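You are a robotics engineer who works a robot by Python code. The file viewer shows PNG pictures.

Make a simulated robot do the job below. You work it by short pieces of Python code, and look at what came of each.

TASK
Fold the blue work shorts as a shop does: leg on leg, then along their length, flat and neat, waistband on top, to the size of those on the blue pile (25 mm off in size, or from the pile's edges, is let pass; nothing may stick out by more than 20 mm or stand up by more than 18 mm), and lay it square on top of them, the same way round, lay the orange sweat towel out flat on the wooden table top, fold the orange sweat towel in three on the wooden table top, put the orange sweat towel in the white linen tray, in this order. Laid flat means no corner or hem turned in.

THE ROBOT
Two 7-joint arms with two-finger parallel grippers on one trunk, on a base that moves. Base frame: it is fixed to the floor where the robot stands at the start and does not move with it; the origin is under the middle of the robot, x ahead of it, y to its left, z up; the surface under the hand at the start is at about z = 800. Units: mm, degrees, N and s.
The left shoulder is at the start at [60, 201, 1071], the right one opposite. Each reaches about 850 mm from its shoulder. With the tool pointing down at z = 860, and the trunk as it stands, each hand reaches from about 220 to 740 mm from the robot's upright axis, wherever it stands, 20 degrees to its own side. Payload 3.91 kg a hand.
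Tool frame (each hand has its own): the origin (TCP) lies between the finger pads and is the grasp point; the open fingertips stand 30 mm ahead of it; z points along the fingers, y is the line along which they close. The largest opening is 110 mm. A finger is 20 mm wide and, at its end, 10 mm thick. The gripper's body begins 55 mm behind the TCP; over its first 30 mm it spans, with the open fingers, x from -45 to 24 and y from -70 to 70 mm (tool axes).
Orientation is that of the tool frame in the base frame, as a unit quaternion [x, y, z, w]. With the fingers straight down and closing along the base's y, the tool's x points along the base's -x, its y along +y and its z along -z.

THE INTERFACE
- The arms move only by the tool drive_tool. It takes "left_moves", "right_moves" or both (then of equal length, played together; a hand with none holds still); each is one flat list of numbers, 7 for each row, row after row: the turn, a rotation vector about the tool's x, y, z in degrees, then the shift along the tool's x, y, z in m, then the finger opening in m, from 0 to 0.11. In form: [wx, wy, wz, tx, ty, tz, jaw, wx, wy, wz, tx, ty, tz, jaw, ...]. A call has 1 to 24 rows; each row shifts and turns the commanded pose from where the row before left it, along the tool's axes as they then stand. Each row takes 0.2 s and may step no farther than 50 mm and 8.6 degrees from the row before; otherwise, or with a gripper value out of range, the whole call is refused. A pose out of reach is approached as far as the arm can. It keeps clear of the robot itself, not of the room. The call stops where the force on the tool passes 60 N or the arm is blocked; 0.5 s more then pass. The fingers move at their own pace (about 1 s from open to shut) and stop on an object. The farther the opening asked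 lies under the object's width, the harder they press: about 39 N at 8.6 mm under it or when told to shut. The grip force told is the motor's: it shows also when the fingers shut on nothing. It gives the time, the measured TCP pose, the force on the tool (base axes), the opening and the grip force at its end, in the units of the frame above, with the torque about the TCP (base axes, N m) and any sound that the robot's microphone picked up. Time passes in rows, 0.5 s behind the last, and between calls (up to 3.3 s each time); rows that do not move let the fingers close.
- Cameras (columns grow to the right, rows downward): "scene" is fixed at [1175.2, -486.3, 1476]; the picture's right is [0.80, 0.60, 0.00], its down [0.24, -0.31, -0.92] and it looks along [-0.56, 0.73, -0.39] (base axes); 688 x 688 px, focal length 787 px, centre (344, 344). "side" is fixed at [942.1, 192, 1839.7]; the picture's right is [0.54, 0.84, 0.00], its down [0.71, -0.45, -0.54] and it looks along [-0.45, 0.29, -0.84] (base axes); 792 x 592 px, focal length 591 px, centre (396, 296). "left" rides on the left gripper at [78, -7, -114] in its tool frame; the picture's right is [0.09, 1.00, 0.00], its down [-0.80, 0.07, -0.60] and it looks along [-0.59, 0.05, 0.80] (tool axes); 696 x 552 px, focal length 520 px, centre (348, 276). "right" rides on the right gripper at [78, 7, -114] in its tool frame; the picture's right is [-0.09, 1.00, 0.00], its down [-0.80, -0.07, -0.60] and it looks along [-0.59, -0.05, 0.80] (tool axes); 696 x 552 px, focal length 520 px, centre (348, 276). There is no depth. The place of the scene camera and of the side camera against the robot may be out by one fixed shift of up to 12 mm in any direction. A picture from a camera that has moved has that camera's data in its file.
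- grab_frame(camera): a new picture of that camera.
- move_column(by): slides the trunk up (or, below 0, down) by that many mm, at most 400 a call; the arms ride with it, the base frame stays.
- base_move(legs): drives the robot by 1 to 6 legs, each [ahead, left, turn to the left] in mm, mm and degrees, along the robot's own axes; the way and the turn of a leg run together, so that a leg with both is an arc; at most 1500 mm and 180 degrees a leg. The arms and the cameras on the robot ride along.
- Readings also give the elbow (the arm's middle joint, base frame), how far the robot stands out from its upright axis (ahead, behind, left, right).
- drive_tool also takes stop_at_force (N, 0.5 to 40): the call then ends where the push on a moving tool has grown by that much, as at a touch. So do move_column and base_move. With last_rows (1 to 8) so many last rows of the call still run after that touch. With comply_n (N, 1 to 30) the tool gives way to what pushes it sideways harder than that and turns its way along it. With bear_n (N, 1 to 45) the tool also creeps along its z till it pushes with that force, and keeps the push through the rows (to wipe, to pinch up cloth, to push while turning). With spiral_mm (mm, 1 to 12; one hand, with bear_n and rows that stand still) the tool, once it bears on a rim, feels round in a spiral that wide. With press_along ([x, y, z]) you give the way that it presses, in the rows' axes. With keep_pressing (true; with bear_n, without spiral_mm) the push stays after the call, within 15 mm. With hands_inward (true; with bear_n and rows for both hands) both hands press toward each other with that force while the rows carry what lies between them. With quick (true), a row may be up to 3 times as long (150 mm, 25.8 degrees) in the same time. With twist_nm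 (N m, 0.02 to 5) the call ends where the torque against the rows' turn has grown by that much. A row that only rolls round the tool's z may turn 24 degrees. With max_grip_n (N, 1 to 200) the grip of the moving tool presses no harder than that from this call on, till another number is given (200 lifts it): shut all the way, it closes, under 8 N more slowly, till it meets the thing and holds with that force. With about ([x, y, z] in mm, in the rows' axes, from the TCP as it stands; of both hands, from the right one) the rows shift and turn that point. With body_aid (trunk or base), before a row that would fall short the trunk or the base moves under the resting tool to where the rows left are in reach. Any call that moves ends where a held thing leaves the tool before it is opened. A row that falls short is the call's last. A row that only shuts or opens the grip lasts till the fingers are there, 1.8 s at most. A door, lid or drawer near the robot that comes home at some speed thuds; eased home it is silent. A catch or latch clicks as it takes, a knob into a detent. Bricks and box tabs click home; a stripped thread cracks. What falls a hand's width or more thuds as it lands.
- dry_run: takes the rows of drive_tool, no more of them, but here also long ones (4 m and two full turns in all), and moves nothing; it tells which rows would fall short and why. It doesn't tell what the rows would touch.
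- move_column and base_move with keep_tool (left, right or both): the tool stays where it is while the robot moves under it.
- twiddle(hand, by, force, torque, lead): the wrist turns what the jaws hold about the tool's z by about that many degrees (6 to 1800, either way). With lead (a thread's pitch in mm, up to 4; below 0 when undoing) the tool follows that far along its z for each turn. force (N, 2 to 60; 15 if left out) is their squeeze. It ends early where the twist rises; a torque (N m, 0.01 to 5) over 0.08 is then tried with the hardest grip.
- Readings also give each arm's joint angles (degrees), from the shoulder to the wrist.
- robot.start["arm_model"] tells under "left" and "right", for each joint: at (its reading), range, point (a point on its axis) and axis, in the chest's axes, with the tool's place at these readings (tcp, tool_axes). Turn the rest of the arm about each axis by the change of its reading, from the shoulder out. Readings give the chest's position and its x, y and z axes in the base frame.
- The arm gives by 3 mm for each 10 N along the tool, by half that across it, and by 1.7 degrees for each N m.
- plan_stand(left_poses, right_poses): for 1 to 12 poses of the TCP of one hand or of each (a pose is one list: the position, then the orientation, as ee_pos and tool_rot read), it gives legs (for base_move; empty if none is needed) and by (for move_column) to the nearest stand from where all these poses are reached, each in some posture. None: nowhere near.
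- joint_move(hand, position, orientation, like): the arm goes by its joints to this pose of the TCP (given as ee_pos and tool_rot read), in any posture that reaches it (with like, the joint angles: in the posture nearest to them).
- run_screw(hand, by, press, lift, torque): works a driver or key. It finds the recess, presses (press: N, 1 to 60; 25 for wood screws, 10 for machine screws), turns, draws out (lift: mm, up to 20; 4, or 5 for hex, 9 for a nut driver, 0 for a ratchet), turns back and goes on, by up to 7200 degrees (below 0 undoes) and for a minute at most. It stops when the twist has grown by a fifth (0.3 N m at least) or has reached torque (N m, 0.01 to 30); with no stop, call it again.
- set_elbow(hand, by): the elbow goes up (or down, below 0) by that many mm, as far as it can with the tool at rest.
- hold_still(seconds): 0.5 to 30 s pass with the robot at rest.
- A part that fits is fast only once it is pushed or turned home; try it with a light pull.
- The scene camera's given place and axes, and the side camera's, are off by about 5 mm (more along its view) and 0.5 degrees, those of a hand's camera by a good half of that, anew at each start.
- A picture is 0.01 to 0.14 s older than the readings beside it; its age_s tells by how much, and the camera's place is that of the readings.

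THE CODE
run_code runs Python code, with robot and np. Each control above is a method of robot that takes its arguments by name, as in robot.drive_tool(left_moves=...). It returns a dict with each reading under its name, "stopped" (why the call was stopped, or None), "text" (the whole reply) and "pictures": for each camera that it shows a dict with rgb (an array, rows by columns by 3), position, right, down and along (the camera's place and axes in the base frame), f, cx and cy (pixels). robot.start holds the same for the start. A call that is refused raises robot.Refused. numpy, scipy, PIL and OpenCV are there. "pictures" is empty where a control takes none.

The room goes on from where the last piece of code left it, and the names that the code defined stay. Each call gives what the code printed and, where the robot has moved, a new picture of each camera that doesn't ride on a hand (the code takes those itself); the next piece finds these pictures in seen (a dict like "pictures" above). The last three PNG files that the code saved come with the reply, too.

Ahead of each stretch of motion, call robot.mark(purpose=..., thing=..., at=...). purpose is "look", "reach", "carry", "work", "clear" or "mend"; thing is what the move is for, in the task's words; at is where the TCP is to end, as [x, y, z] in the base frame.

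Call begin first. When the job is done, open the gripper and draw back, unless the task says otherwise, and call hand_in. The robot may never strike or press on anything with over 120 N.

Request:
begin()

```text
The code runs in /workdir/runs/start0.
clock: 0.0
left_ee_pos: [381.0, 424.3, 1176.9]
left_tool_rot: [0.0, 1.0, -0.001, -0.001]
left_wrist_force: [0.0, 0.0, 0.0]
left_moment: [0.0, 0.0, 0.0]
left_finger_gap: 110.0
left_grip_force: 0.1
left_joint angles: [15.8, 4.2, -2.0, 79.9, -18.9, 89.5, -18.6]
left_elbow: [84.0, 323.0, 1386.0]
right_ee_pos: [304.5, 53.5, 1073.9]
right_tool_rot: [0.0, 1.0, 0.0, -0.001]
right_wrist_force: [0.0, 0.0, 0.0]
right_moment: [0.0, 0.0, 0.0]
right_finger_gap: 110.0
right_grip_force: 0.1
right_joint angles: [-58.6, 26.5, -8.7, 102.2, -9.5, 67.4, 55.2]
right_elbow: [139.0, -184.0, 1399.0]
trunk travel left (down, up): [-515.0, 75.0]
robot x, y, heading: [-1.1, 1.4, 0.1]
stands out: [430.0, 290.0, 490.0, 300.0]
chest position: [1.3, 1.1, 1071.0]
chest axes: [[1.0, 0.0, -0.0012], [0.0, 1.0, -0.001], [0.0012, 0.001, 1.0]]
at 0 s; pictures: scene, side
```

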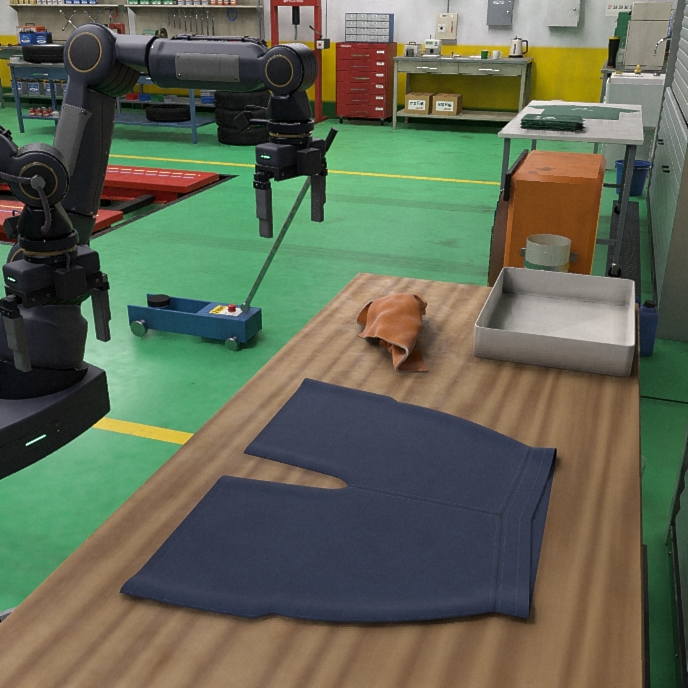

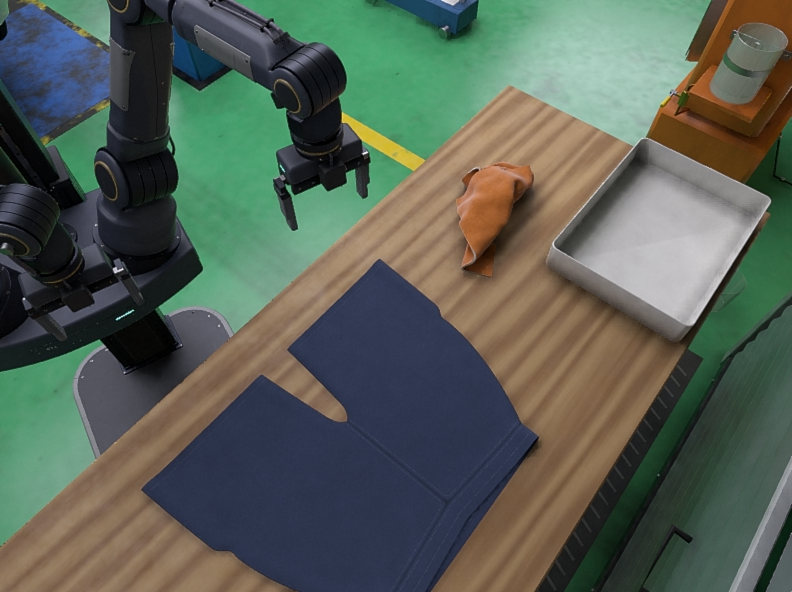

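```python
from PIL import Image
import json
print(robot.start.keys())
for k,v in robot.start.items():
    if k not in('pictures','text'): print(k,v)
P={}
for c in ['scene','side','left','right']:
    r=robot.grab_frame(camera=c)
    p=r['pictures'][c]; P[c]=p
    print(c,{k:v for k,v in p.items() if k!='rgb'})
Image.fromarray(P['left']['rgb']).save('l.png');Image.fromarray(P['right']['rgb']).save('r.png')
```

```text
dict_keys(['stopped', 'text', 'clock', 'left_ee_pos', 'left_tool_rot', 'left_wrist_force', 'left_moment', 'left_finger_gap', 'left_grip_force', 'left_joint angles', 'left_elbow', 'right_ee_pos', 'right_tool_rot', 'right_wrist_force', 'right_moment', 'right_finger_gap', 'right_grip_force', 'right_joint angles', 'right_elbow', 'trunk travel left (down, up)', 'robot x, y, heading', 'stands out', 'chest position', 'chest axes', 'pictures', 'arm_model'])
stopped None
clock 0.0
left_ee_pos [381.0, 424.3, 1176.9]
left_tool_rot [0.0, 1.0, -0.001, -0.001]
left_wrist_force [0.0, 0.0, 0.0]
left_moment [0.0, 0.0, 0.0]
left_finger_gap 110.0
left_grip_force 0.1
left_joint angles [15.8, 4.2, -2.0, 79.9, -18.9, 89.5, -18.6]
left_elbow [84.0, 323.0, 1386.0]
right_ee_pos [304.5, 53.5, 1073.9]
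right_tool_rot [0.0, 1.0, 0.0, -0.001]
right_wrist_force [0.0, 0.0, 0.0]
right_moment [0.0, 0.0, 0.0]
right_finger_gap 110.0
right_grip_force 0.1
right_joint angles [-58.6, 26.5, -8.7, 102.2, -9.5, 67.4, 55.2]
right_elbow [139.0, -184.0, 1399.0]
trunk travel left (down, up) [-515.0, 75.0]
robot x, y, heading [-1.1, 1.4, 0.1]
stands out [430.0, 290.0, 490.0, 300.0]
chest position [1.3, 1.1, 1071.0]
chest axes [[1.0, 0.0, -0.0012], [0.0, 1.0, -0.001], [0.0012, 0.001, 1.0]]
arm_model {'left': {'at': [15.8, 4.23, -1.95, 79.93, -18.92, 89.53, -18.65], 'range': [[-129.0, 129.0], [-84.0, 118.0], [-147.0, 147.0], [2.0, 152.0], [-164.0, 164.0], [-115.0, 115.0], [-172.0, 172.0]], 'point': [[58.9, 145.3, -150.7], [58.7, 200.3, 0.5], [65.8, 236.8, 94.8], [82.3, 321.9, 315.0], [176.9, 353.8, 314.3], [378.0, 421.6, 312.9], [378.1, 421.7, 242.9]], 'axis': [[-0.0011, 0.3419, 0.9397], [-0.2718, 0.9042, -0.3293], [-0.0698, -0.3599, -0.9304], [-0.3044, 0.8959, -0.3237], [-0.9476, -0.3195, 0.0068], [-0.3195, 0.9476, 0.0007], [-0.0012, -0.0011, 1.0]], 'slides': [False, False, False, False, False, False, False], 'tcp': [378.2, 421.8, 107.9], 'tool_axes': [[-1.0, 0.0002, -0.0012], [0.0002, 1.0, 0.0011], [0.0012, 0.0011, -1.0]]}, 'right': {'at': [-58.59, 26.53, -8.69, 102.22, -9.53, 67.37, 55.16], 'range': [[-129.0, 129.0], [-84.0, 118.0], [-147.0, 147.0], [2.0, 152.0], [-164.0, 164.0], [-115.0, 115.0], [-172.0, 172.0]], 'point': [[58.9, -147.2, -151.0], [58.7, -202.5, 0.1], [82.2, -197.4, 98.6], [137.0, -185.5, 328.5], [189.7, -109.8, 290.2], [301.7, 51.0, 209.0], [301.8, 51.1, 139.0]], 'axis': [[0.0011, 0.3439, -0.939], [-0.8537, 0.4894, 0.1782], [0.2316, 0.0503, 0.9715], [-0.7734, 0.6153, 0.1525], [0.5277, 0.7582, -0.383], [-0.8209, 0.5711, -0.0004], [0.0014, 0.0013, -1.0]], 'slides': [False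, False, False, False, False, False, False], 'tcp': [302.0, 51.3, 4.0], 'tool_axes': [[-1.0, -0.0003, -0.0014], [-0.0003, 1.0, 0.0013], [0.0014, 0.0013, -1.0]]}}
scene {'position': array([1175.2, -486.3, 1476. ]), 'right': array([0.7968, 0.6043, 0.    ]), 'down': array([ 0.2363, -0.3116, -0.9204]), 'along': array([-0.5561,  0.7333, -0.3911]), 'f': 787.3, 'cx': 344.0, 'cy': 344.0, 'age_s': 0.134}
side {'position': array([ 942.1,  192. , 1839.7]), 'right': array([0.5374, 0.8433, 0.    ]), 'down': array([ 0.7112, -0.4532, -0.5374]), 'along': array([-0.4532,  0.2888, -0.8433]), 'f': 590.8, 'cx': 396.0, 'cy': 296.0, 'age_s': 0.109}
left {'position': array([ 302.5,  417.2, 1290.6]), 'right': array([-0.0876,  0.9961, -0.0013]), 'down': array([0.8016, 0.0712, 0.5938]), 'along': array([ 0.5915,  0.051 , -0.8047]), 'f': 520.5, 'cx': 348.0, 'cy': 276.0, 'age_s': 0.122}
right {'position': array([ 225.7,   60. , 1187.1]), 'right': array([ 0.088 ,  0.9961, -0.0011]), 'down': array([ 0.8014, -0.0702,  0.594 ]), 'along': array([ 0.5917, -0.0531, -0.8044]), 'f': 520.5, 'cx': 348.0, 'cy': 276.0, 'age_s': 0.112}
at 0 s; pictures: l.png, r.png
```

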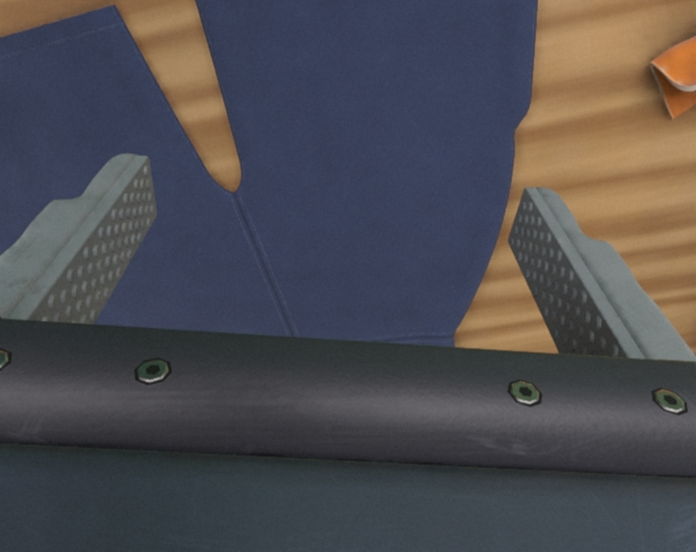

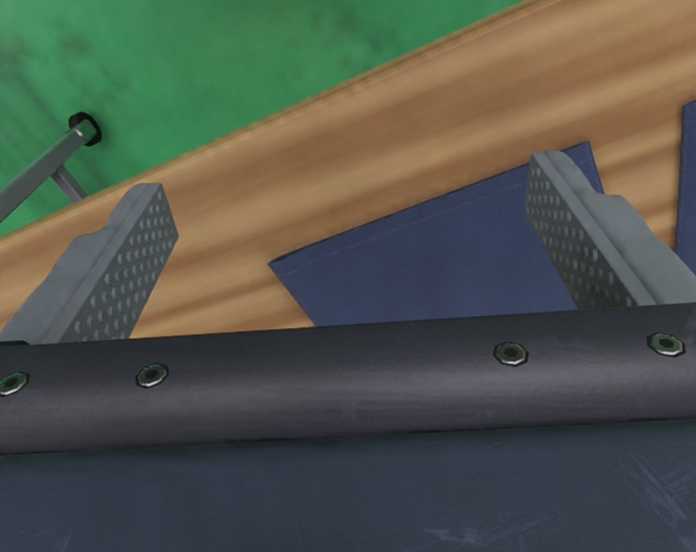

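```python
import cv2
from scipy.spatial.transform import Rotation as R
def ray(p,u,v):
    d=np.array(p['along'])+np.array(p['right'])*(u-p['cx'])/p['f']+np.array(p['down'])*(v-p['cy'])/p['f']
    return d
def px2w(p,u,v,z=800):
    d=ray(p,u,v);o=np.array(p['position']);return o+d*(z-o[2])/d[2]
def w2px(p,X):
    X=np.asarray(X,float)-np.array(p['position'])
    a=X@np.array(p['along'])
    return np.stack([p['cx']+p['f']*(X@np.array(p['right']))/a,p['cy']+p['f']*(X@np.array(p['down']))/a],-1)
def tri(obs):
    A=np.zeros((3,3));b=np.zeros(3)
    for p,u,v in obs:
        d=ray(p,u,v);d/=np.linalg.norm(d);M=np.eye(3)-np.outer(d,d);A+=M;b+=M@np.array(p['position'])
    X=np.linalg.solve(A,b)
    return X,[np.round(w2px(p,X)-[u,v],1) for p,u,v in obs]
def top(p,xr=(0,1200),yr=(-600,1200),z=800,s=0.6,grid=100):
    # up=+x, left=+y
    H=int((xr[1]-xr[0])*s);W=int((yr[1]-yr[0])*s)
    xs=xr[1]-np.arange(H)/s;ys=yr[1]-np.arange(W)/s
    X=np.stack(np.meshgrid(xs,ys,indexing='ij'),-1);X=np.concatenate([X,np.full((H,W,1),z)],-1)
    uv=w2px(p,X).astype(np.float32)
    a=(X-np.array(p['position']))@np.array(p['along'])
    uv[a<=0]=-10
    im=cv2.remap(np.ascontiguousarray(p['rgb']),uv[...,0],uv[...,1],cv2.INTER_CUBIC)
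    if grid:
        ov=im.copy()
        for x in range(int(np.ceil(xr[0]/grid))*grid,int(xr[1])+1,grid):
            r=int(round((xr[1]-x)*s));cv2.line(ov,(0,r),(W,r),(255,255,255),1);cv2.putText(im,str(x),(2,r-2),0,0.4,(255,255,0),1);cv2.putText(ov,str(x),(2,r-2),0,0.4,(255,255,0),1)
        for y in range(int(np.ceil(yr[0]/grid))*grid,int(yr[1])+1,grid):
            c=int(round((yr[1]-y)*s));cv2.line(ov,(c,0),(c,H),(255,255,255),1);cv2.putText(im,str(y),(c+2,12),0,0.4,(255,255,0),1);cv2.putText(ov,str(y),(c+2,12),0,0.4,(255,255,0),1)
        im=cv2.addWeighted(im,0.75,ov,0.25,0)
    return im
def save(im,n): Image.fromarray(im).save(n)
def crop(p,u0,v0,u1,v1,k=3):
    return cv2.resize(p['rgb'][v0:v1,u0:u1],None,fx=k,fy=k,interpolation=cv2.INTER_CUBIC)
save(top(P['scene'],yr=(-600,1400)),'a.png');save(top(P['side'],yr=(-600,1400)),'b.png')
save(crop(P['scene'],440,30,688,260,4),'c.png')
print(tri([(P['scene'],305,379),(P['side'],380,259)]))
print(tri([(P['scene'],244,452),(P['side'],288,350)]))
print(tri([(P['scene'],221,476),(P['side'],262,375),(P['left'],115,6),(P['right'],589,142)]))
print(tri([(P['scene'],120,592),(P['side'],141,489),(P['right'],268,264)]))
print(tri([(P['scene'],347,487),(P['side'],346,421),(P['left'],234,192)]))
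print(tri([(P['scene'],360,273),(P['side'],511,86)]))
print(tri([(P['scene'],557,449),(P['side'],539,438)]))
```

```text
(array([291.82871589, 561.31694617, 819.41423446]), [array([2.2, 0.9]), array([-1.8, -1.2])])
(array([380.78246186, 297.70804466, 815.25804005]), [array([1.7, 0.7]), array([-1.3, -0.8])])
(array([395.82773625, 230.64625907, 807.62891132]), [array([1.9, 1.9]), array([-2.6, -1.2]), array([1.3, 0.1]), array([2.1, 1.5])])
(array([483.78796719, -33.91351065, 810.39810926]), [array([0.2, 0.5]), array([-0.4, -0.3]), array([0.4, 0.3])])
(array([564.38126195, 323.2007016 , 806.99773237]), [array([-1.4,  1.4]), array([-0.5, -0.9]), array([2.1, 3. ])])
(array([-8.27425310e-01,  1.14585202e+03,  8.25179236e+02]), [array([2.4, 0.9]), array([-2.2, -1.4])])
(array([784.67922266, 591.74336208, 828.10665909]), [array([-0.6, -0. ]), array([0.5, 0.3])])
at 0 s; pictures: a.png, b.png, c.png
```

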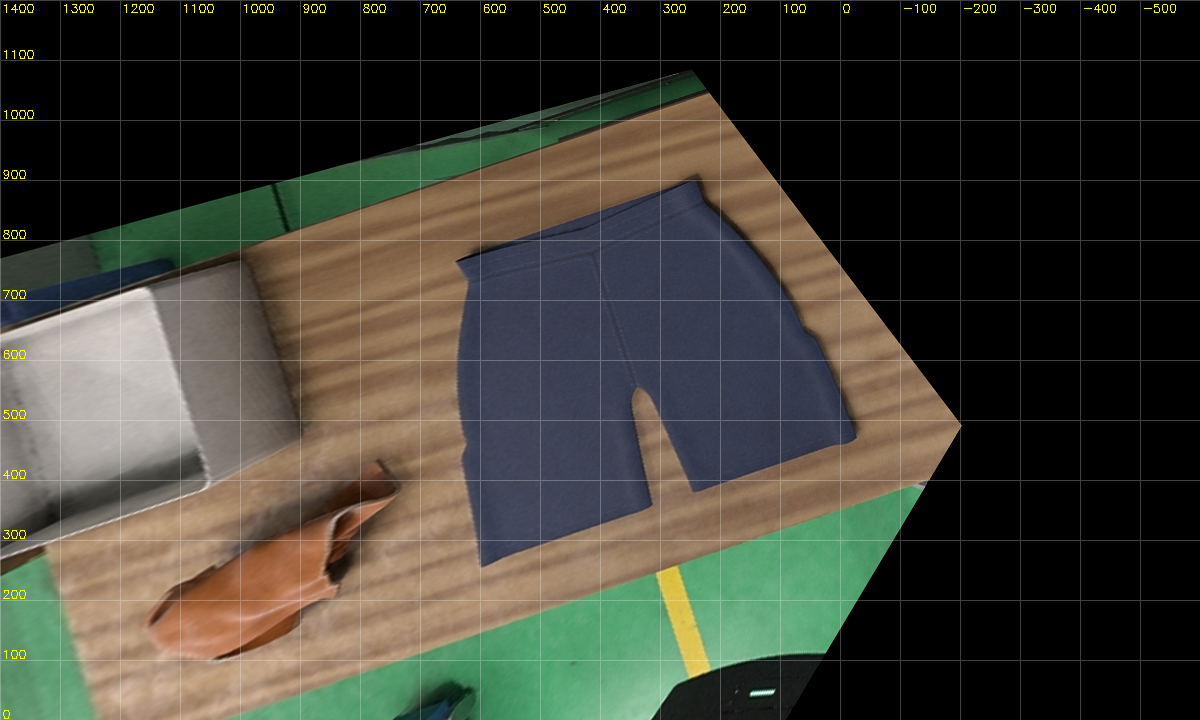

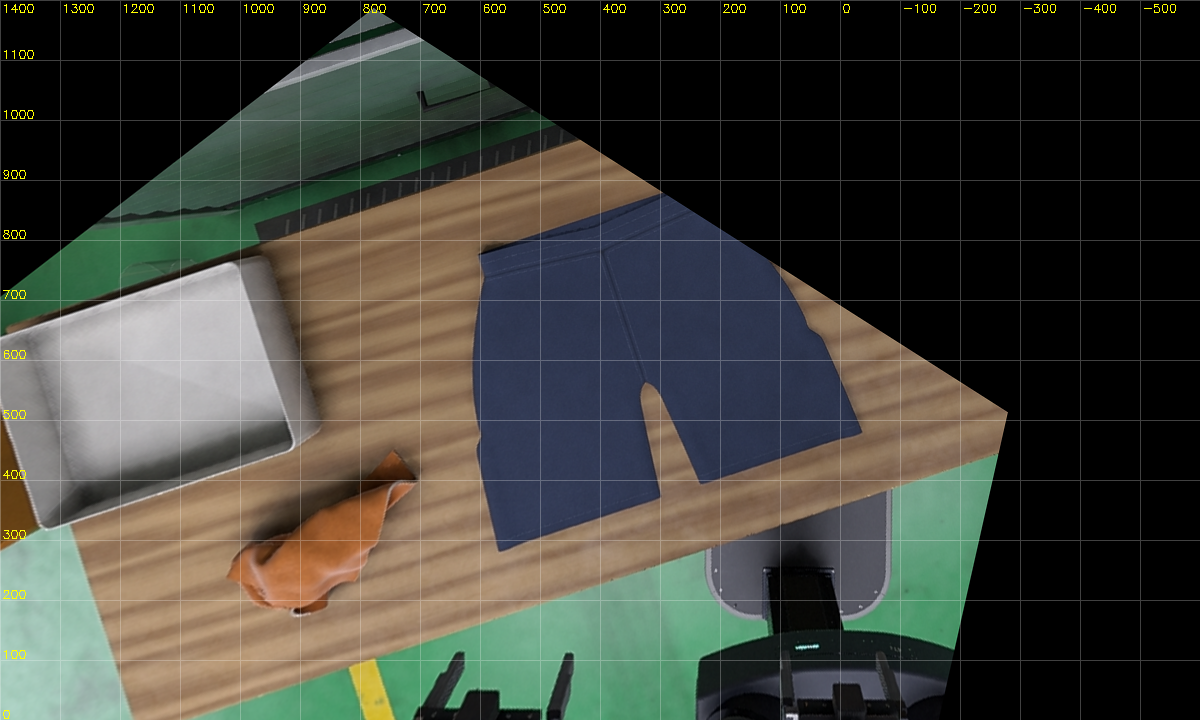

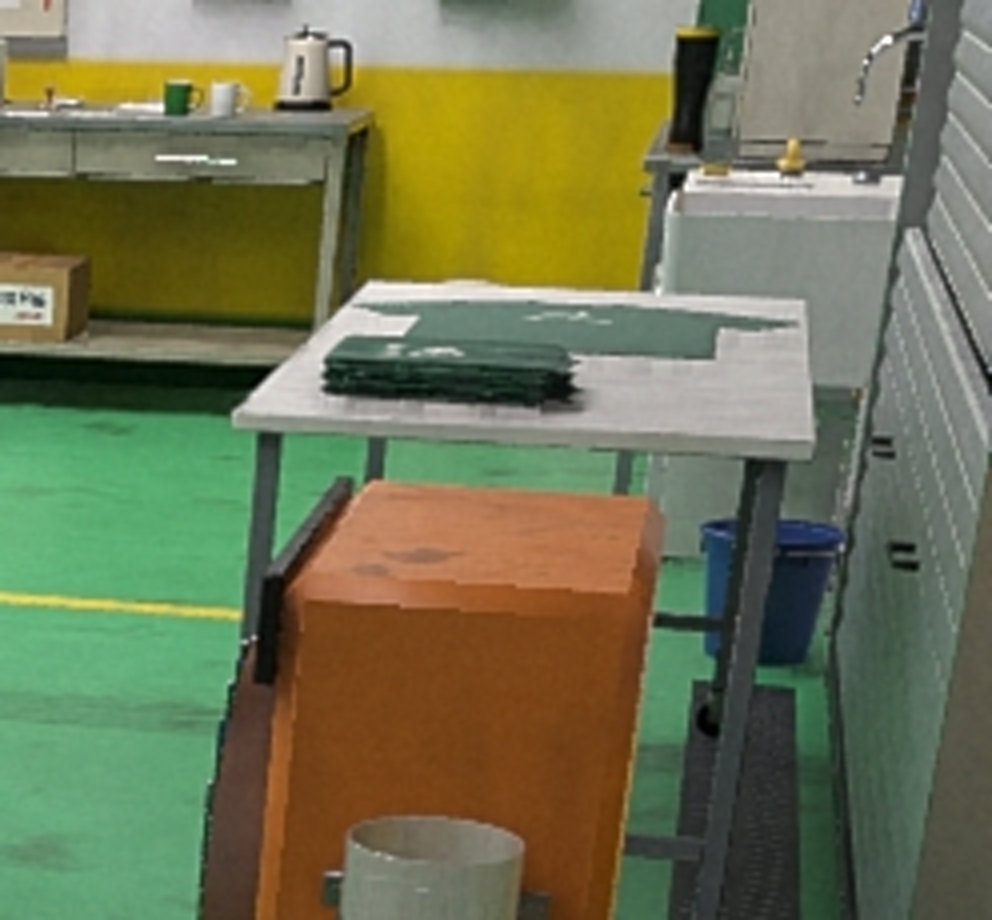

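```python
save(crop(P['side'],0,150,300,500,3),'a.png')
save(crop(P['scene'],0,280,260,688,2.5),'b.png')
save(crop(P['scene'],330,260,688,640,3),'c.png')
```

```text
at 0 s; pictures: a.png, b.png, c.png
```

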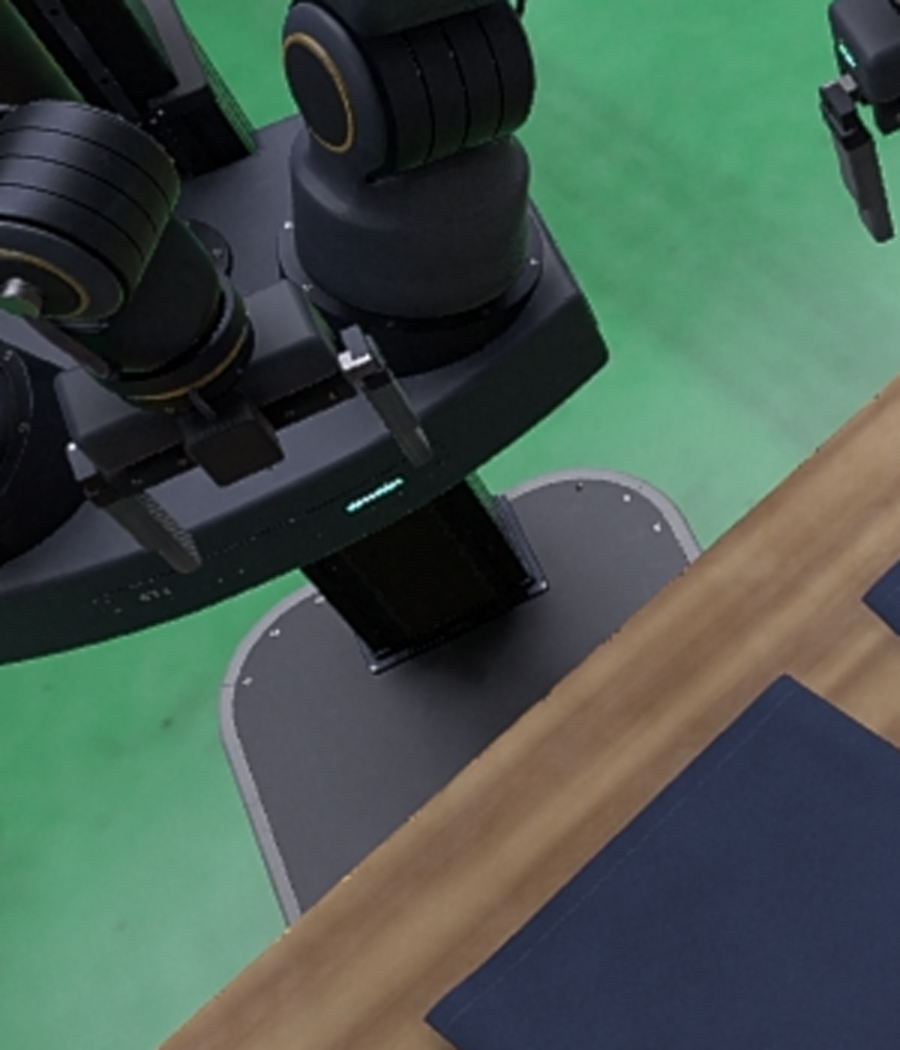

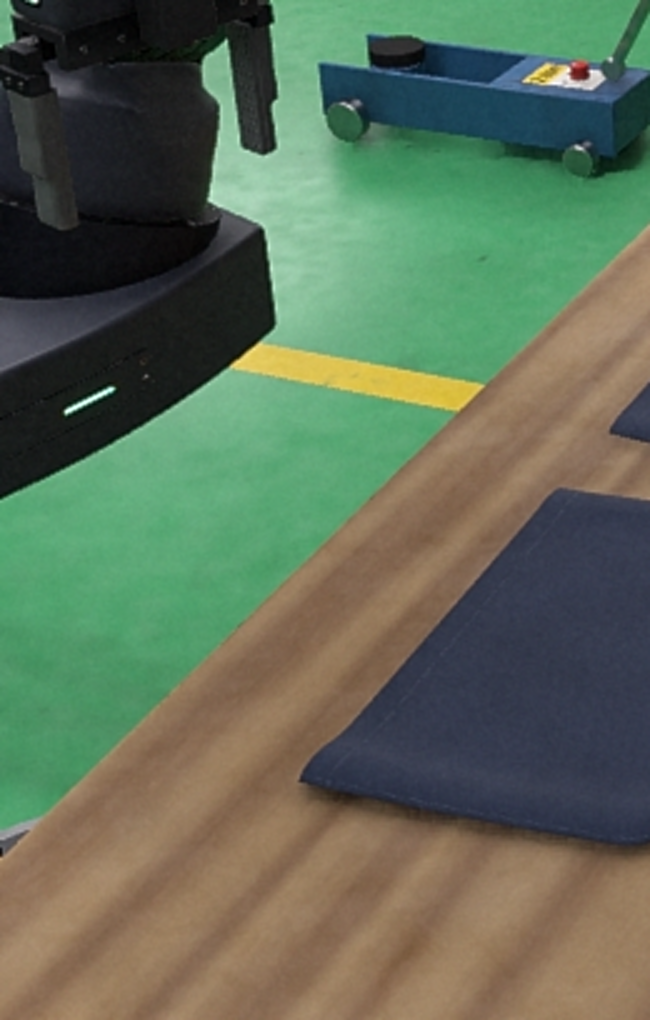

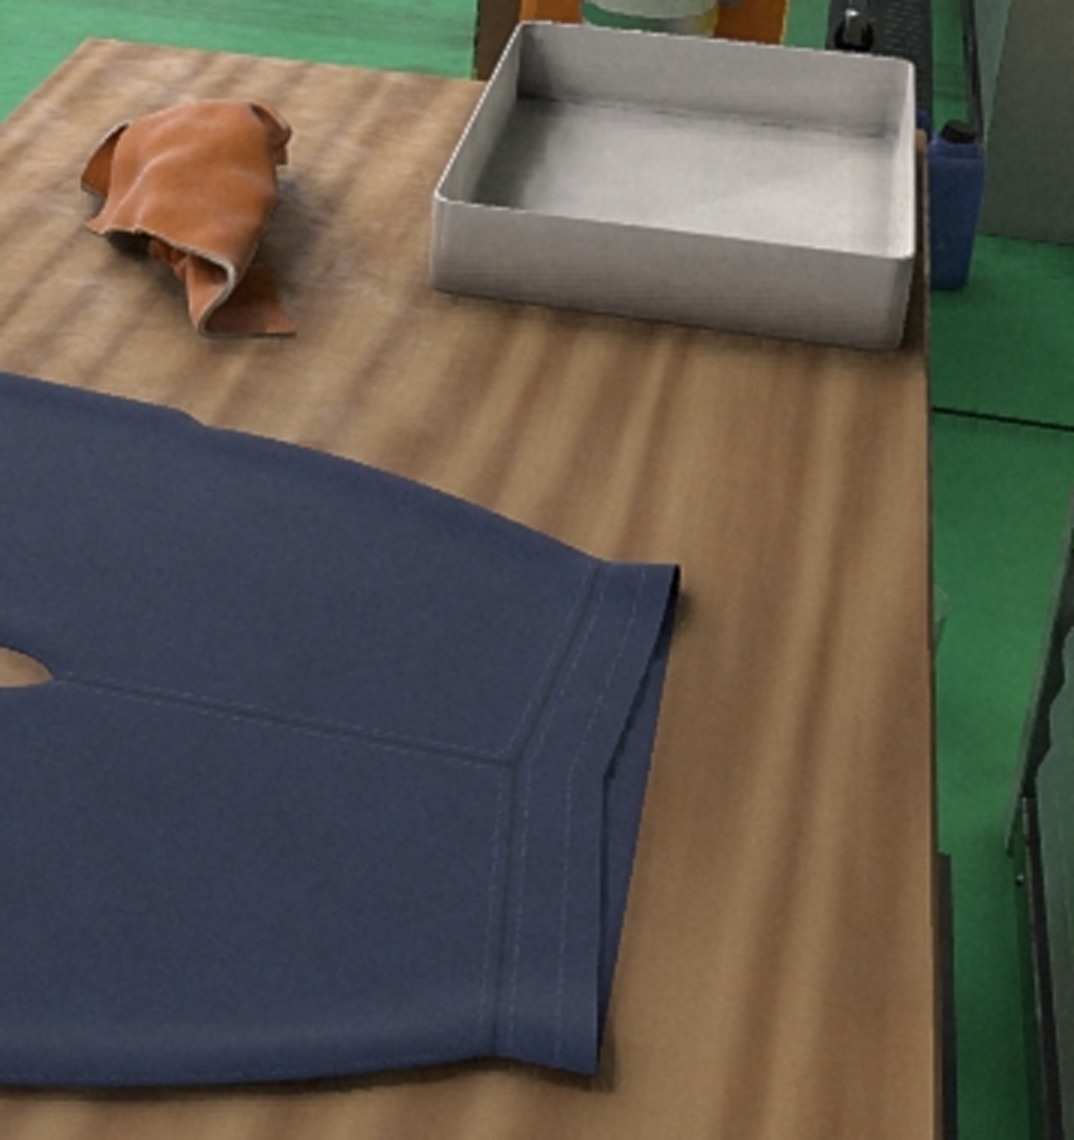

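```python
S,D=P['scene'],P['side']
print('plate corner bottom',tri([(S,109.5,412),(D,202.5,269)]))
print('plate corner top',tri([(S,105,372),(D,192,245)]))
print('led',tri([(S,35.5,440.5),(D,125,315)]))
for z in (150,200,250,300):
    print(z,[np.round(px2w(D,u,v,z)) for u,v in [(125,374),(183,346),(75,380),(97,457),(233,335),(200,308)]])
# table edges
for p,pts in [(S,[(360,273),(193,435),(0,622)]),(D,[(511,86),(232,337),(96,459),(0,548)]),(P['right'],[(0,238),(520,2)])]:
    for z in (800,810):
        W=np.array([px2w(p,u,v,z) for u,v in pts]);d=W[0]-W[-1]
        print(z,np.round(W[:,:2]).tolist(),np.degrees(np.arctan2(d[1],d[0])))
print(np.round(px2w(P['right'],88,130,0)),np.round(px2w(P['right'],88,130,50)),np.round(px2w(P['right'],0,205,200)))
```

```text
plate corner bottom (array([125.99629794, 231.30470162, 834.27892621]), [array([1.7, 0.9]), array([-1.4, -0.8])])
plate corner top (array([122.36783107, 233.94629633, 909.14585578]), [array([1. , 0.6]), array([-0.9, -0.5])])
led (array([176.61612931,  62.78672076, 872.37097767]), [array([2.7, 1.4]), array([-2.2, -1.2])])
150 [array([-178., -100.,  150.]), array([-173.,   90.,  150.]), array([-241., -238.,  150.]), array([  35., -254.,  150.]), array([-124.,  242.,  150.]), array([-278.,  192.,  150.])]
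200 [array([-144.,  -91.,  200.]), array([-140.,   93.,  200.]), array([-206., -225.,  200.]), array([  62., -241.,  200.]), array([-93., 241., 200.]), array([-242.,  192.,  200.])]
250 [array([-111.,  -82.,  250.]), array([-107.,   96.,  250.]), array([-171., -212.,  250.]), array([  89., -228.,  250.]), array([-61., 239., 250.]), array([-206.,  192.,  250.])]
300 [array([-78., -74., 300.]), array([-74.,  99., 300.]), array([-136., -199.,  300.]), array([ 115., -215.,  300.]), array([-29., 238., 300.]), array([-170.,  192.,  300.])]
800 [[-56.0, 1211.0], [249.0, 304.0], [400.0, -147.0]] 108.57582614974133
810 [[-38.0, 1186.0], [263.0, 292.0], [412.0, -152.0]] 108.57582614974135
800 [[-16.0, 1171.0], [289.0, 219.0], [387.0, -85.0], [448.0, -263.0]] 107.93371498070844
810 [[-7.0, 1161.0], [295.0, 219.0], [392.0, -83.0], [452.0, -259.0]] 107.93371498070844
800 [[442.0, -266.0], [295.0, 168.0]] -71.21289632017567
810 [[437.0, -258.0], [293.0, 166.0]] -71.21289632017569
[ 621. -590.    0.] [ 604. -562.   50.] [ 698. -732.  200.]
at 0 s; pictures: none, as the robot has not moved
```

```python
from scipy.spatial.transform import Slerp
from scipy.interpolate import PchipInterpolator, CubicSpline
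TH=18.4
RT=R.from_euler('z',TH,degrees=True)
def T2B(p): return RT.apply(np.array(p,float))
def B2T(p): return RT.inv().apply(np.array(p,float))
R0=R.from_quat([0,1,0,0])
def ori(yaw=0,pitch=0,roll=0,base=False):
    # yaw about up (table frame), pitch>0: fingers point ahead, roll>0: fingers point to the left
    r=R.from_euler('z',yaw,degrees=True)*R.from_euler('x',roll,degrees=True)*R.from_euler('y',-pitch,degrees=True)*R0
    return r if base else RT*r
ST=dict(robot.start)
JAW={'left':0.11,'right':0.11}
def upd(r):
    for k,v in r.items():
        if k not in('pictures',): ST[k]=v
    return r
def pose(h): return np.array(ST[h+'_ee_pos'],float),R.from_quat(ST[h+'_tool_rot'])
def tip(h):
    p,r=pose(h);return p+r.apply([0,0,30])
def show(r=None):
    for h in('left','right'):
        print(h,'tipT',np.round(B2T(tip(h)),1),'F',np.round(B2T(ST[h+'_wrist_force']),1),'gap',ST[h+'_finger_gap'],'grip',ST[h+'_grip_force'],'q',ST[h+'_joint angles'])
    x,y,hd=ST['robot x, y, heading'];print('baseT',np.round(B2T([x,y,0])[:2],1),round(hd-TH,1),'chest z',ST['chest position'][2],'stopped',ST['stopped'],'t',ST['clock'])
def torows(p0,r0,ps,rs,js):
    out=[]
    for p,r,j in zip(ps,rs,js):
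        w=(r0.inv()*r).as_rotvec(degrees=True);t=r0.inv().apply(p-p0)/1000
        out+=[*map(float,w),*map(float,t),float(j)];p0,r0=p,r
    return out
def curve(p0,r0,j0,wps,ts):
    # wps: (tcp base, rot, jaw m); ts knots from 0..1
    Pn=np.array([p0]+[w[0] for w in wps]);Rs=R.concatenate([r0]+[w[1] for w in wps]);J=[j0]+[w[2] for w in wps]
    f=PchipInterpolator(ts,Pn);sl=Slerp(ts,Rs)
    return lambda s:(f(s),sl(s),np.interp(s,ts,J))
def plan(d,v=45,w=7.5,n=None,starts=None,ease=0.5):
    cur={};L=0
    m=len(next(iter(d.values())))
    seg=np.zeros(m);st={}
    for h,wps in d.items():
        p0,r0=(starts[h][:2] if starts else pose(h));j0=starts[h][2] if starts else JAW[h];st[h]=(p0,r0,j0)
        pp,rr=p0,r0
        for i,(p,r,j) in enumerate(wps):
            seg[i]=max(seg[i],np.linalg.norm(p-pp)/v,(rr.inv()*r).magnitude()*180/np.pi/w,0.05);pp,rr=p,r
    ts=np.concatenate([[0],np.cumsum(seg)])/seg.sum();ts[-1]=1
    cs={h:curve(*st[h],d[h],ts) for h in d}
    N=n or max(2,int(np.ceil(seg.sum())))
    while True:
        u=np.arange(1,N+1)/N;s=np.clip(u-ease*np.sin(2*np.pi*u)/(2*np.pi),0,1)
        rows={h:torows(st[h][0],st[h][1],*cs[h](s)) for h in d}
        ok=True
        for h in d:
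            A=np.array(rows[h]).reshape(-1,7)
            if np.linalg.norm(A[:,3:6],axis=1).max()*1000>min(49.5,v*1.3) or np.linalg.norm(A[:,:3],axis=1).max()>8.5: ok=False
        if ok: return rows
        N+=1
def W(tipT,r,j):
    # waypoint from fingertip centre in table frame; jaw in mm
    return (T2B(tipT)-r.apply([0,0,30]),r,j/1000)
def dry(rows):
    N=len(next(iter(rows.values())))//7
    if N>24:
        print('rows',N,'> 24; merging for the dry run');k=int(np.ceil(N/24));new={}
        for h,rw in rows.items():
            p,r=np.zeros(3),R.identity();ps=[];rs=[];js=[]
            for i,a in enumerate(np.array(rw).reshape(-1,7)):
                p=p+r.apply(a[3:6]*1000);r=r*R.from_rotvec(a[:3],degrees=True)
                if (i+1)%k==0 or i==N-1: ps.append(p);rs.append(r);js.append(a[6])
            new[h]=torows(np.zeros(3),R.identity(),ps,rs,js)
        rows=new
    r=robot.dry_run(**{h+'_moves':v for h,v in rows.items()});print(N,'rows:',r['text']);return r
def run(rows,**kw):
    N=len(next(iter(rows.values())))//7;k=int(np.ceil(N/24));c=int(np.ceil(N/k))
    for i in range(0,N,c):
        r=upd(robot.drive_tool(**{h+'_moves':v[i*7:(i+c)*7] for h,v in rows.items()},**kw))
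        for h,v in rows.items(): JAW[h]=v[i*7:(i+c)*7][-1]
        if r['stopped']: print('STOP',r['stopped']);break
    return r
def cam(c):
    p=robot.grab_frame(camera=c)['pictures'][c];P[c]=p;return p
P0=dict(P)
tgt=(np.array([500,-210,1230.]),ori(-5,10,0,base=True),0.11)
rows=plan({'right':[tgt]})
dry(rows)
```

```text
11 rows: every row is in reach
at 0 s; pictures: scene, side
```

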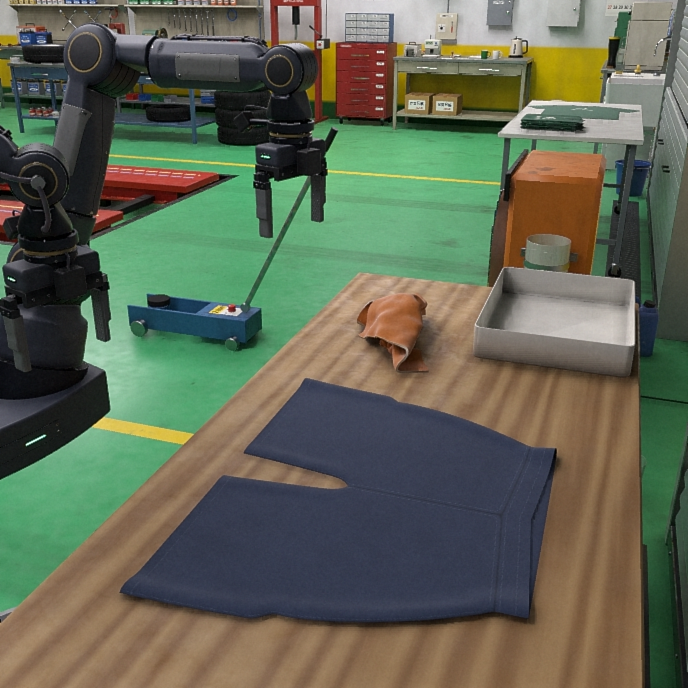

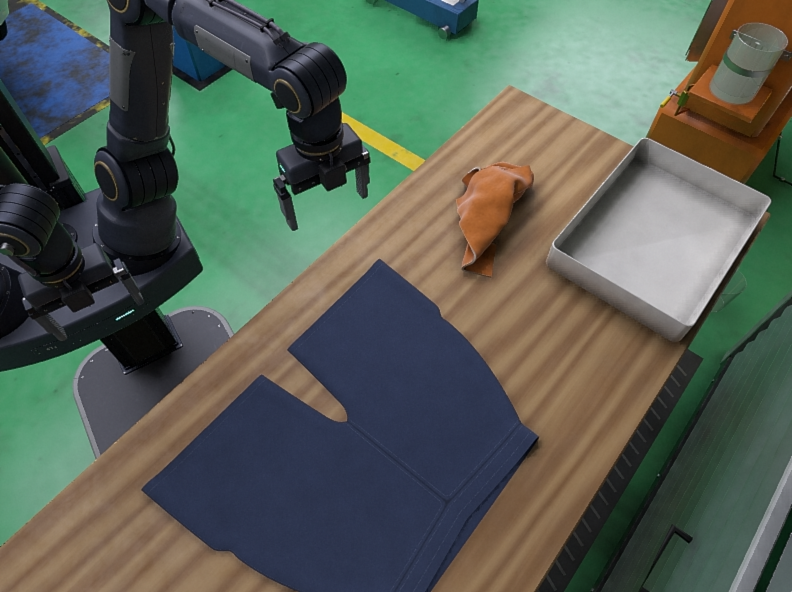

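```python
robot.mark(purpose="look",thing="blue pile",at=[500,-210,1230])
run(rows);show()
p=cam('right');P1=dict(right=p);save(p['rgb'],'r.png')
```

```text
left tipT [ 494.7  281.8 1147.2] F [0.2 0.  0.2] gap 110.0 grip 0.0 q [15.8, 4.1, -2.0, 80.0, -18.9, 89.6, -18.7]
right tipT [ 410.5 -359.2 1201.8] F [-0.   0.2 -0.9] gap 110.0 grip 0.0 q [-30.5, 19.3, -20.6, 67.4, -15.7, 88.5, 14.3]
baseT [-0.6  1.7] -18.3 chest z 1071.0 stopped None t 3.2
at 3 s; pictures: scene, side, r.png
```

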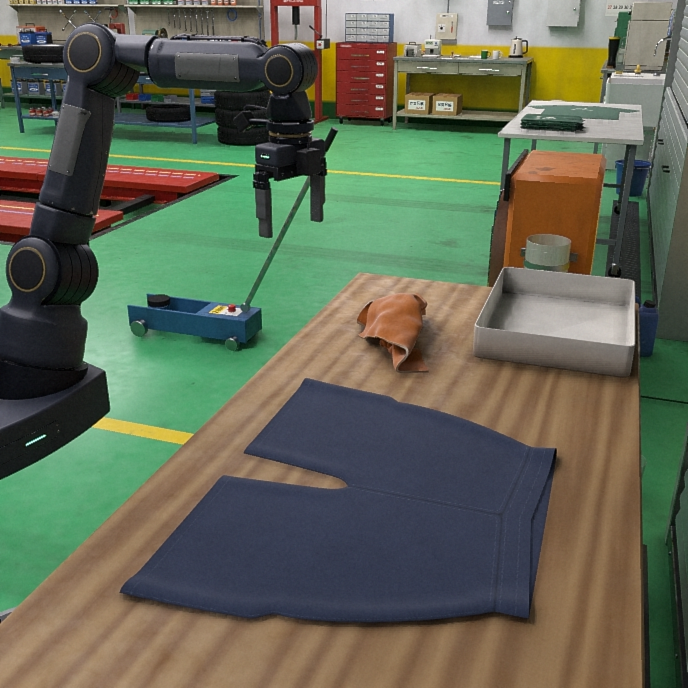

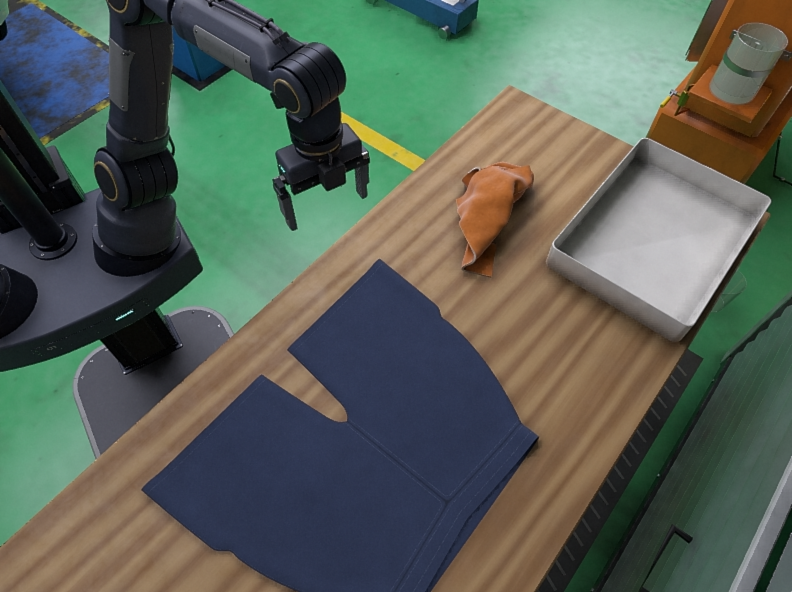

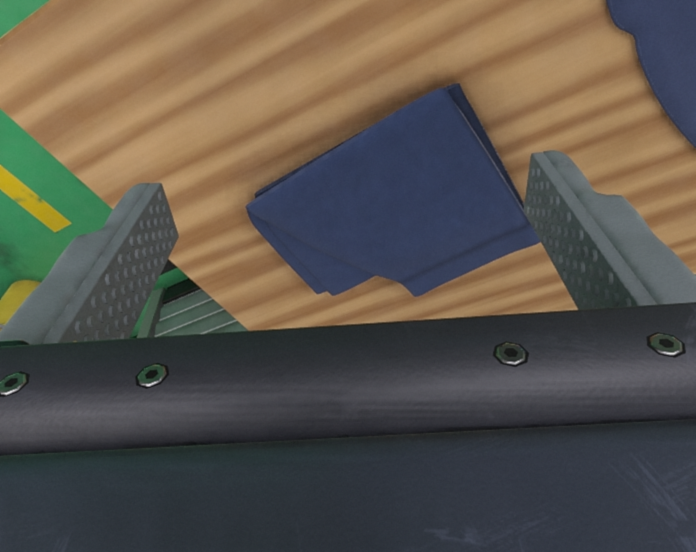

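```python
def topT(p,ar,br,z=805,s=2,grid=50,gain=1.0):
    H=int((ar[1]-ar[0])*s);Wd=int((br[1]-br[0])*s)
    A=ar[1]-np.arange(H)/s;Bv=br[1]-np.arange(Wd)/s
    X=np.stack(np.meshgrid(A,Bv,indexing='ij'),-1);X=np.concatenate([X,np.full((H,Wd,1),z)],-1)
    X=RT.apply(X.reshape(-1,3)).reshape(H,Wd,3)
    uv=w2px(p,X).astype(np.float32);uv[((X-np.array(p['position']))@np.array(p['along']))<=0]=-10
    im=cv2.remap(np.ascontiguousarray(p['rgb']),uv[...,0],uv[...,1],cv2.INTER_CUBIC)
    im=np.clip(255*(im/255.)**(1/gain),0,255).astype(np.uint8)
    if grid:
        ov=im.copy()
        for x in range(int(np.ceil(ar[0]/grid))*grid,int(ar[1])+1,grid):
            r=int(round((ar[1]-x)*s));cv2.line(ov,(0,r),(Wd,r),(255,255,255),1)
        for y in range(int(np.ceil(br[0]/grid))*grid,int(br[1])+1,grid):
            c=int(round((br[1]-y)*s));cv2.line(ov,(c,0),(c,H),(255,255,255),1)
        im=cv2.addWeighted(im,0.82,ov,0.18,0)
        for x in range(int(np.ceil(ar[0]/grid))*grid,int(ar[1])+1,grid): cv2.putText(im,str(x),(2,int(round((ar[1]-x)*s))-2),0,0.4,(255,255,0),1)
        for y in range(int(np.ceil(br[0]/grid))*grid,int(br[1])+1,grid): cv2.putText(im,str(y),(int(round((br[1]-y)*s))+2,12),0,0.4,(255,255,0),1)
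    return im
def pT(p,u,v,z=805): return np.round(B2T(px2w(p,u,v,z)),1)
def gam(im,g=1.6): return np.clip(255*(im/255.)**(1/g),0,255).astype(np.uint8)
def avg(c,n=6):
    ps=[robot.grab_frame(camera=c)['pictures'][c] for i in range(n)]
    p=dict(ps[-1]);p['rgb']=np.round(np.mean([q['rgb'] for q in ps],0)).astype(np.uint8);P[c]=p;return p
p=avg('right');P1['right']=p
save(gam(crop(p,230,70,560,310,4),1.4),'a.png')
save(topT(p,(450,1000),(-750,-100),z=830,s=1.6,gain=1.4),'b.png')
save(topT(P0['side'],(330,1080),(-250,520),z=810,s=1.3,gain=1.4),'c.png')
```

```text
at 3 s; pictures: a.png, b.png, c.png
```

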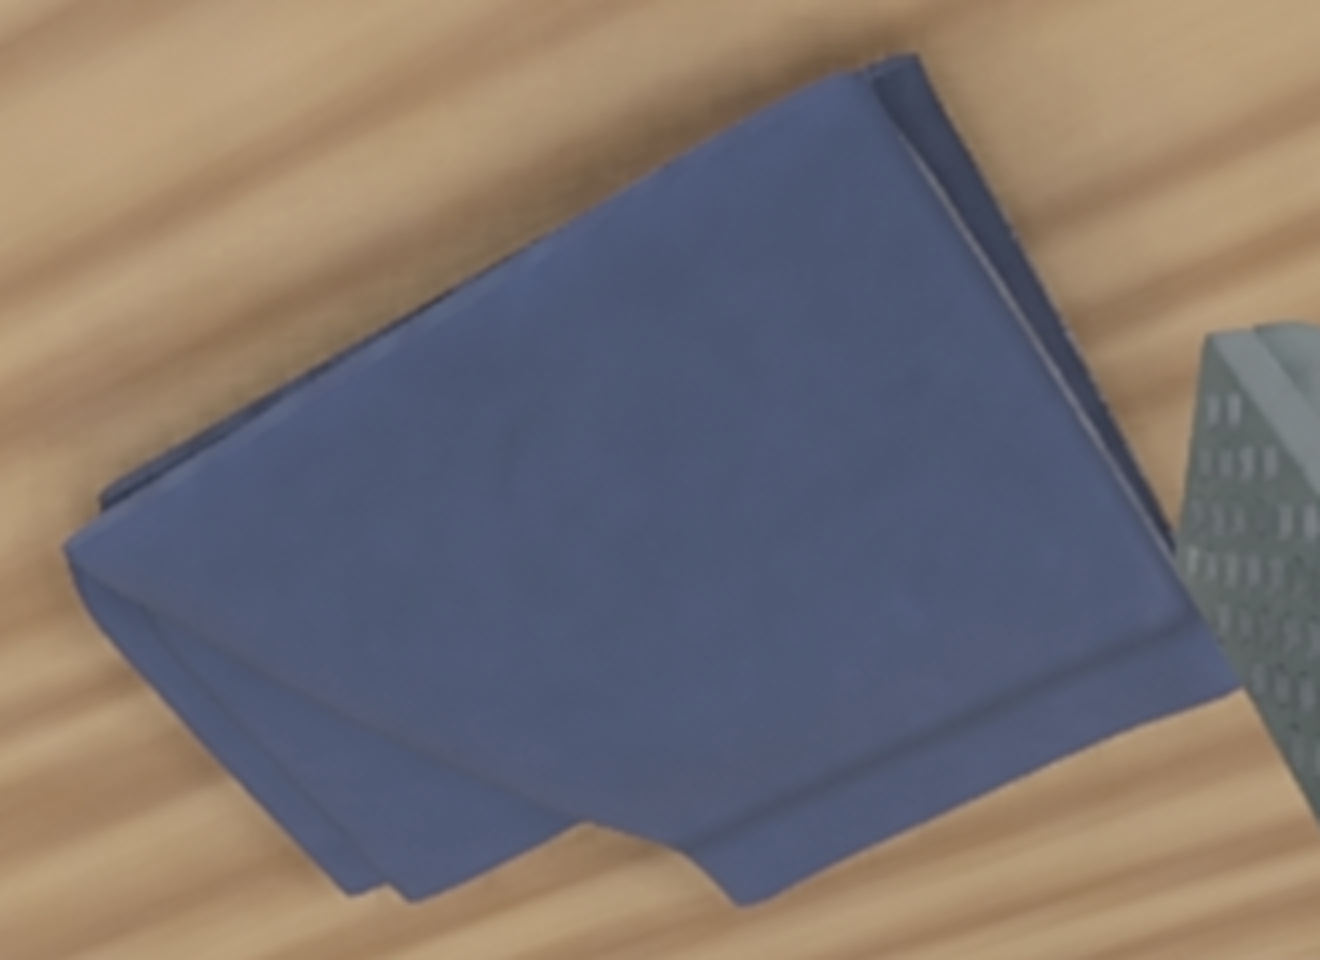

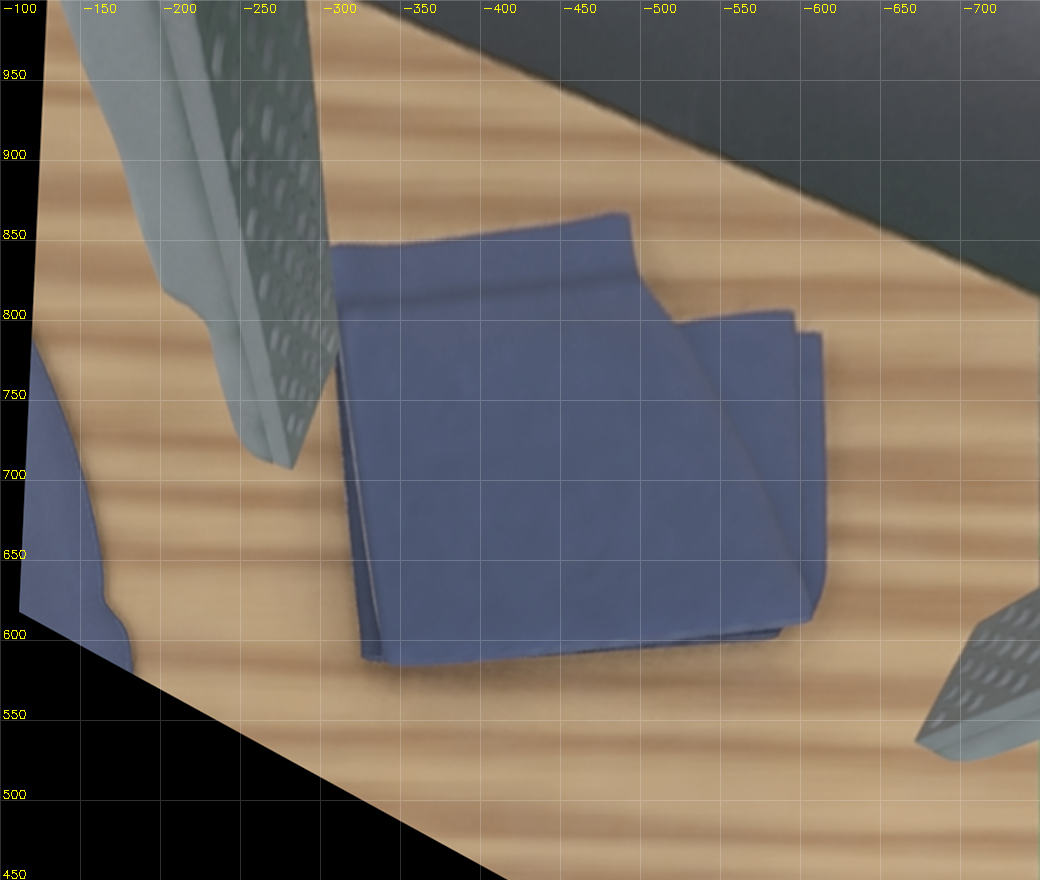

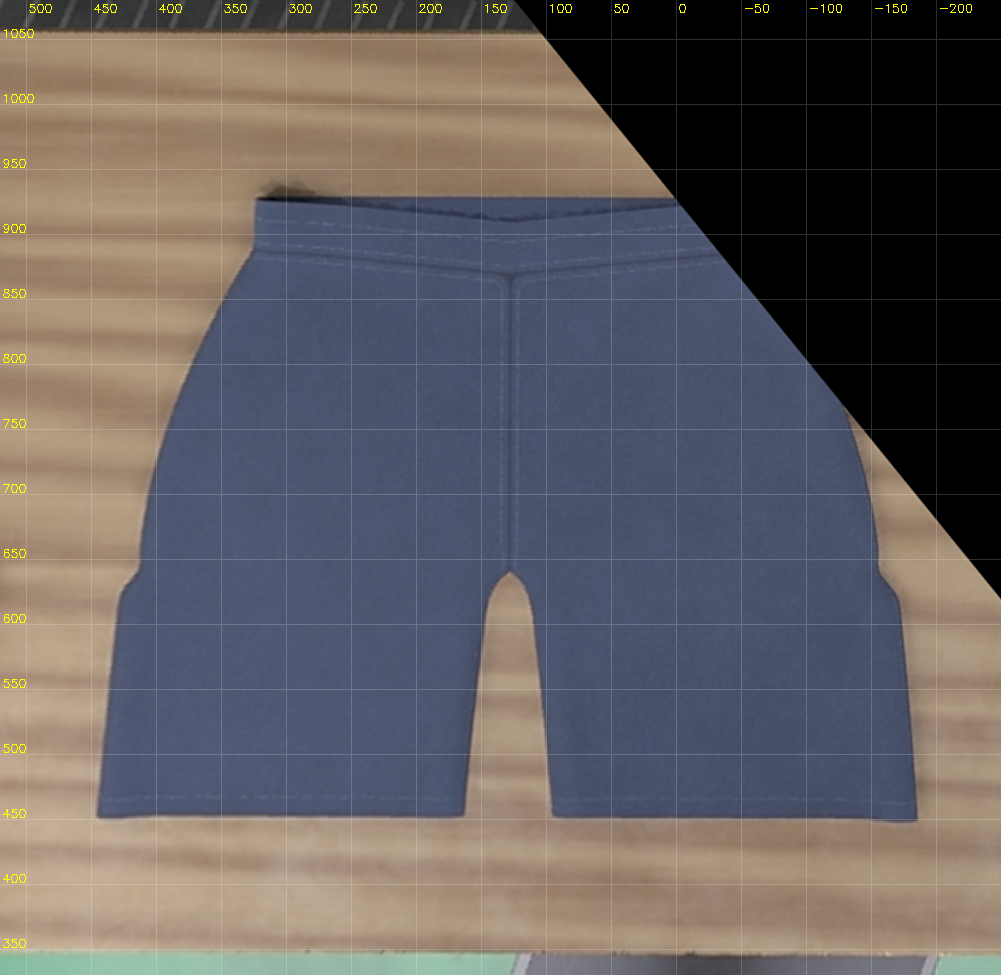

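```python
for nm,p,pts in [('side',P0['side'],[(380,259),(288,350),(262,375),(141,489),(346,421),(539,438),(521,423),(448,502)]),('scene',P0['scene'],[(305,379),(244,452),(221,476),(120,592),(347,487),(557,449),(530,447),(529,618),(495,612)]),('left',P0['left'],[(115,6),(234,192),(453,335),(515,132)]),('right',P0['right'],[(589,142),(268,264)])]:
    print(nm,[pT(p,u,v,812)[:2].tolist() for u,v in pts])
def emu(wp,stand,dz):
    # pose as it would be seen from 'stand' (a,b,heading in table frame), put into the present robot frame
    x,y,hd=ST['robot x, y, heading'];Rn=R.from_euler('z',hd,degrees=True)
    Rs=R.from_euler('z',stand[2]+TH,degrees=True);o=T2B([stand[0],stand[1],0])
    M=Rn*Rs.inv()
    return (M.apply(wp[0]-o)+[x,y,-dz],M*wp[1],wp[2])
def dryw(d,stand=None,dz=0):
    rows={}
    for h,wps in d.items():
        if stand is not None: wps=[emu(w,stand,dz) for w in wps]
        rows[h]=torows(*pose(h),[w[0] for w in wps],[w[1] for w in wps],[w[2] for w in wps])
    r=robot.dry_run(**{h+'_moves':v for h,v in rows.items()});print(r['text']);return r
s1=(190,290,8)
for pit in (10,15,20):
    print('pitch',pit)
    dryw({'left':[W([475,411,880],ori(-8),45),W([475,411,803],ori(-8),45),W([490,345,955],ori(-10),0)],
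      'right':[W([903,291,880],ori(-8,pit),45),W([903,291,803],ori(-8,pit),45),W([913,262,900],ori(-10,pit),0)]},s1,55)
s2=(205,-290,30)
dryw({'left':[W([465,-115,955],ori(12),0),W([475,-140,820],ori(8,-5,10),0),W([475,-200,840],ori(8,-5,10),0)],
      'right':[W([890,-28,900],ori(12,15),0),W([903,-20,820],ori(8,15,20),0),W([903,-80,840],ori(8,15,20),0)]},s2,55)
```

```text
side [[455.5, 444.6], [456.9, 163.5], [456.2, 94.3], [450.1, -184.7], [640.9, 126.7], [930.0, 320.6], [889.9, 324.1], [869.7, 128.5]]
scene [[442.9, 457.0], [449.3, 168.3], [446.6, 91.6], [448.8, -185.8], [640.8, 125.4], [931.6, 342.3], [888.9, 334.5], [933.7, -68.8], [894.0, -71.6]]
left [[447.8, 94.9], [631.5, 129.5], [881.2, 324.3], [633.4, 411.5]]
right [[444.1, 91.4], [447.0, -184.4]]
pitch 10
every row is in reach
pitch 15
every row is in reach
pitch 20
every row is in reach
every row is in reach
at 3 s; pictures: scene, side
```

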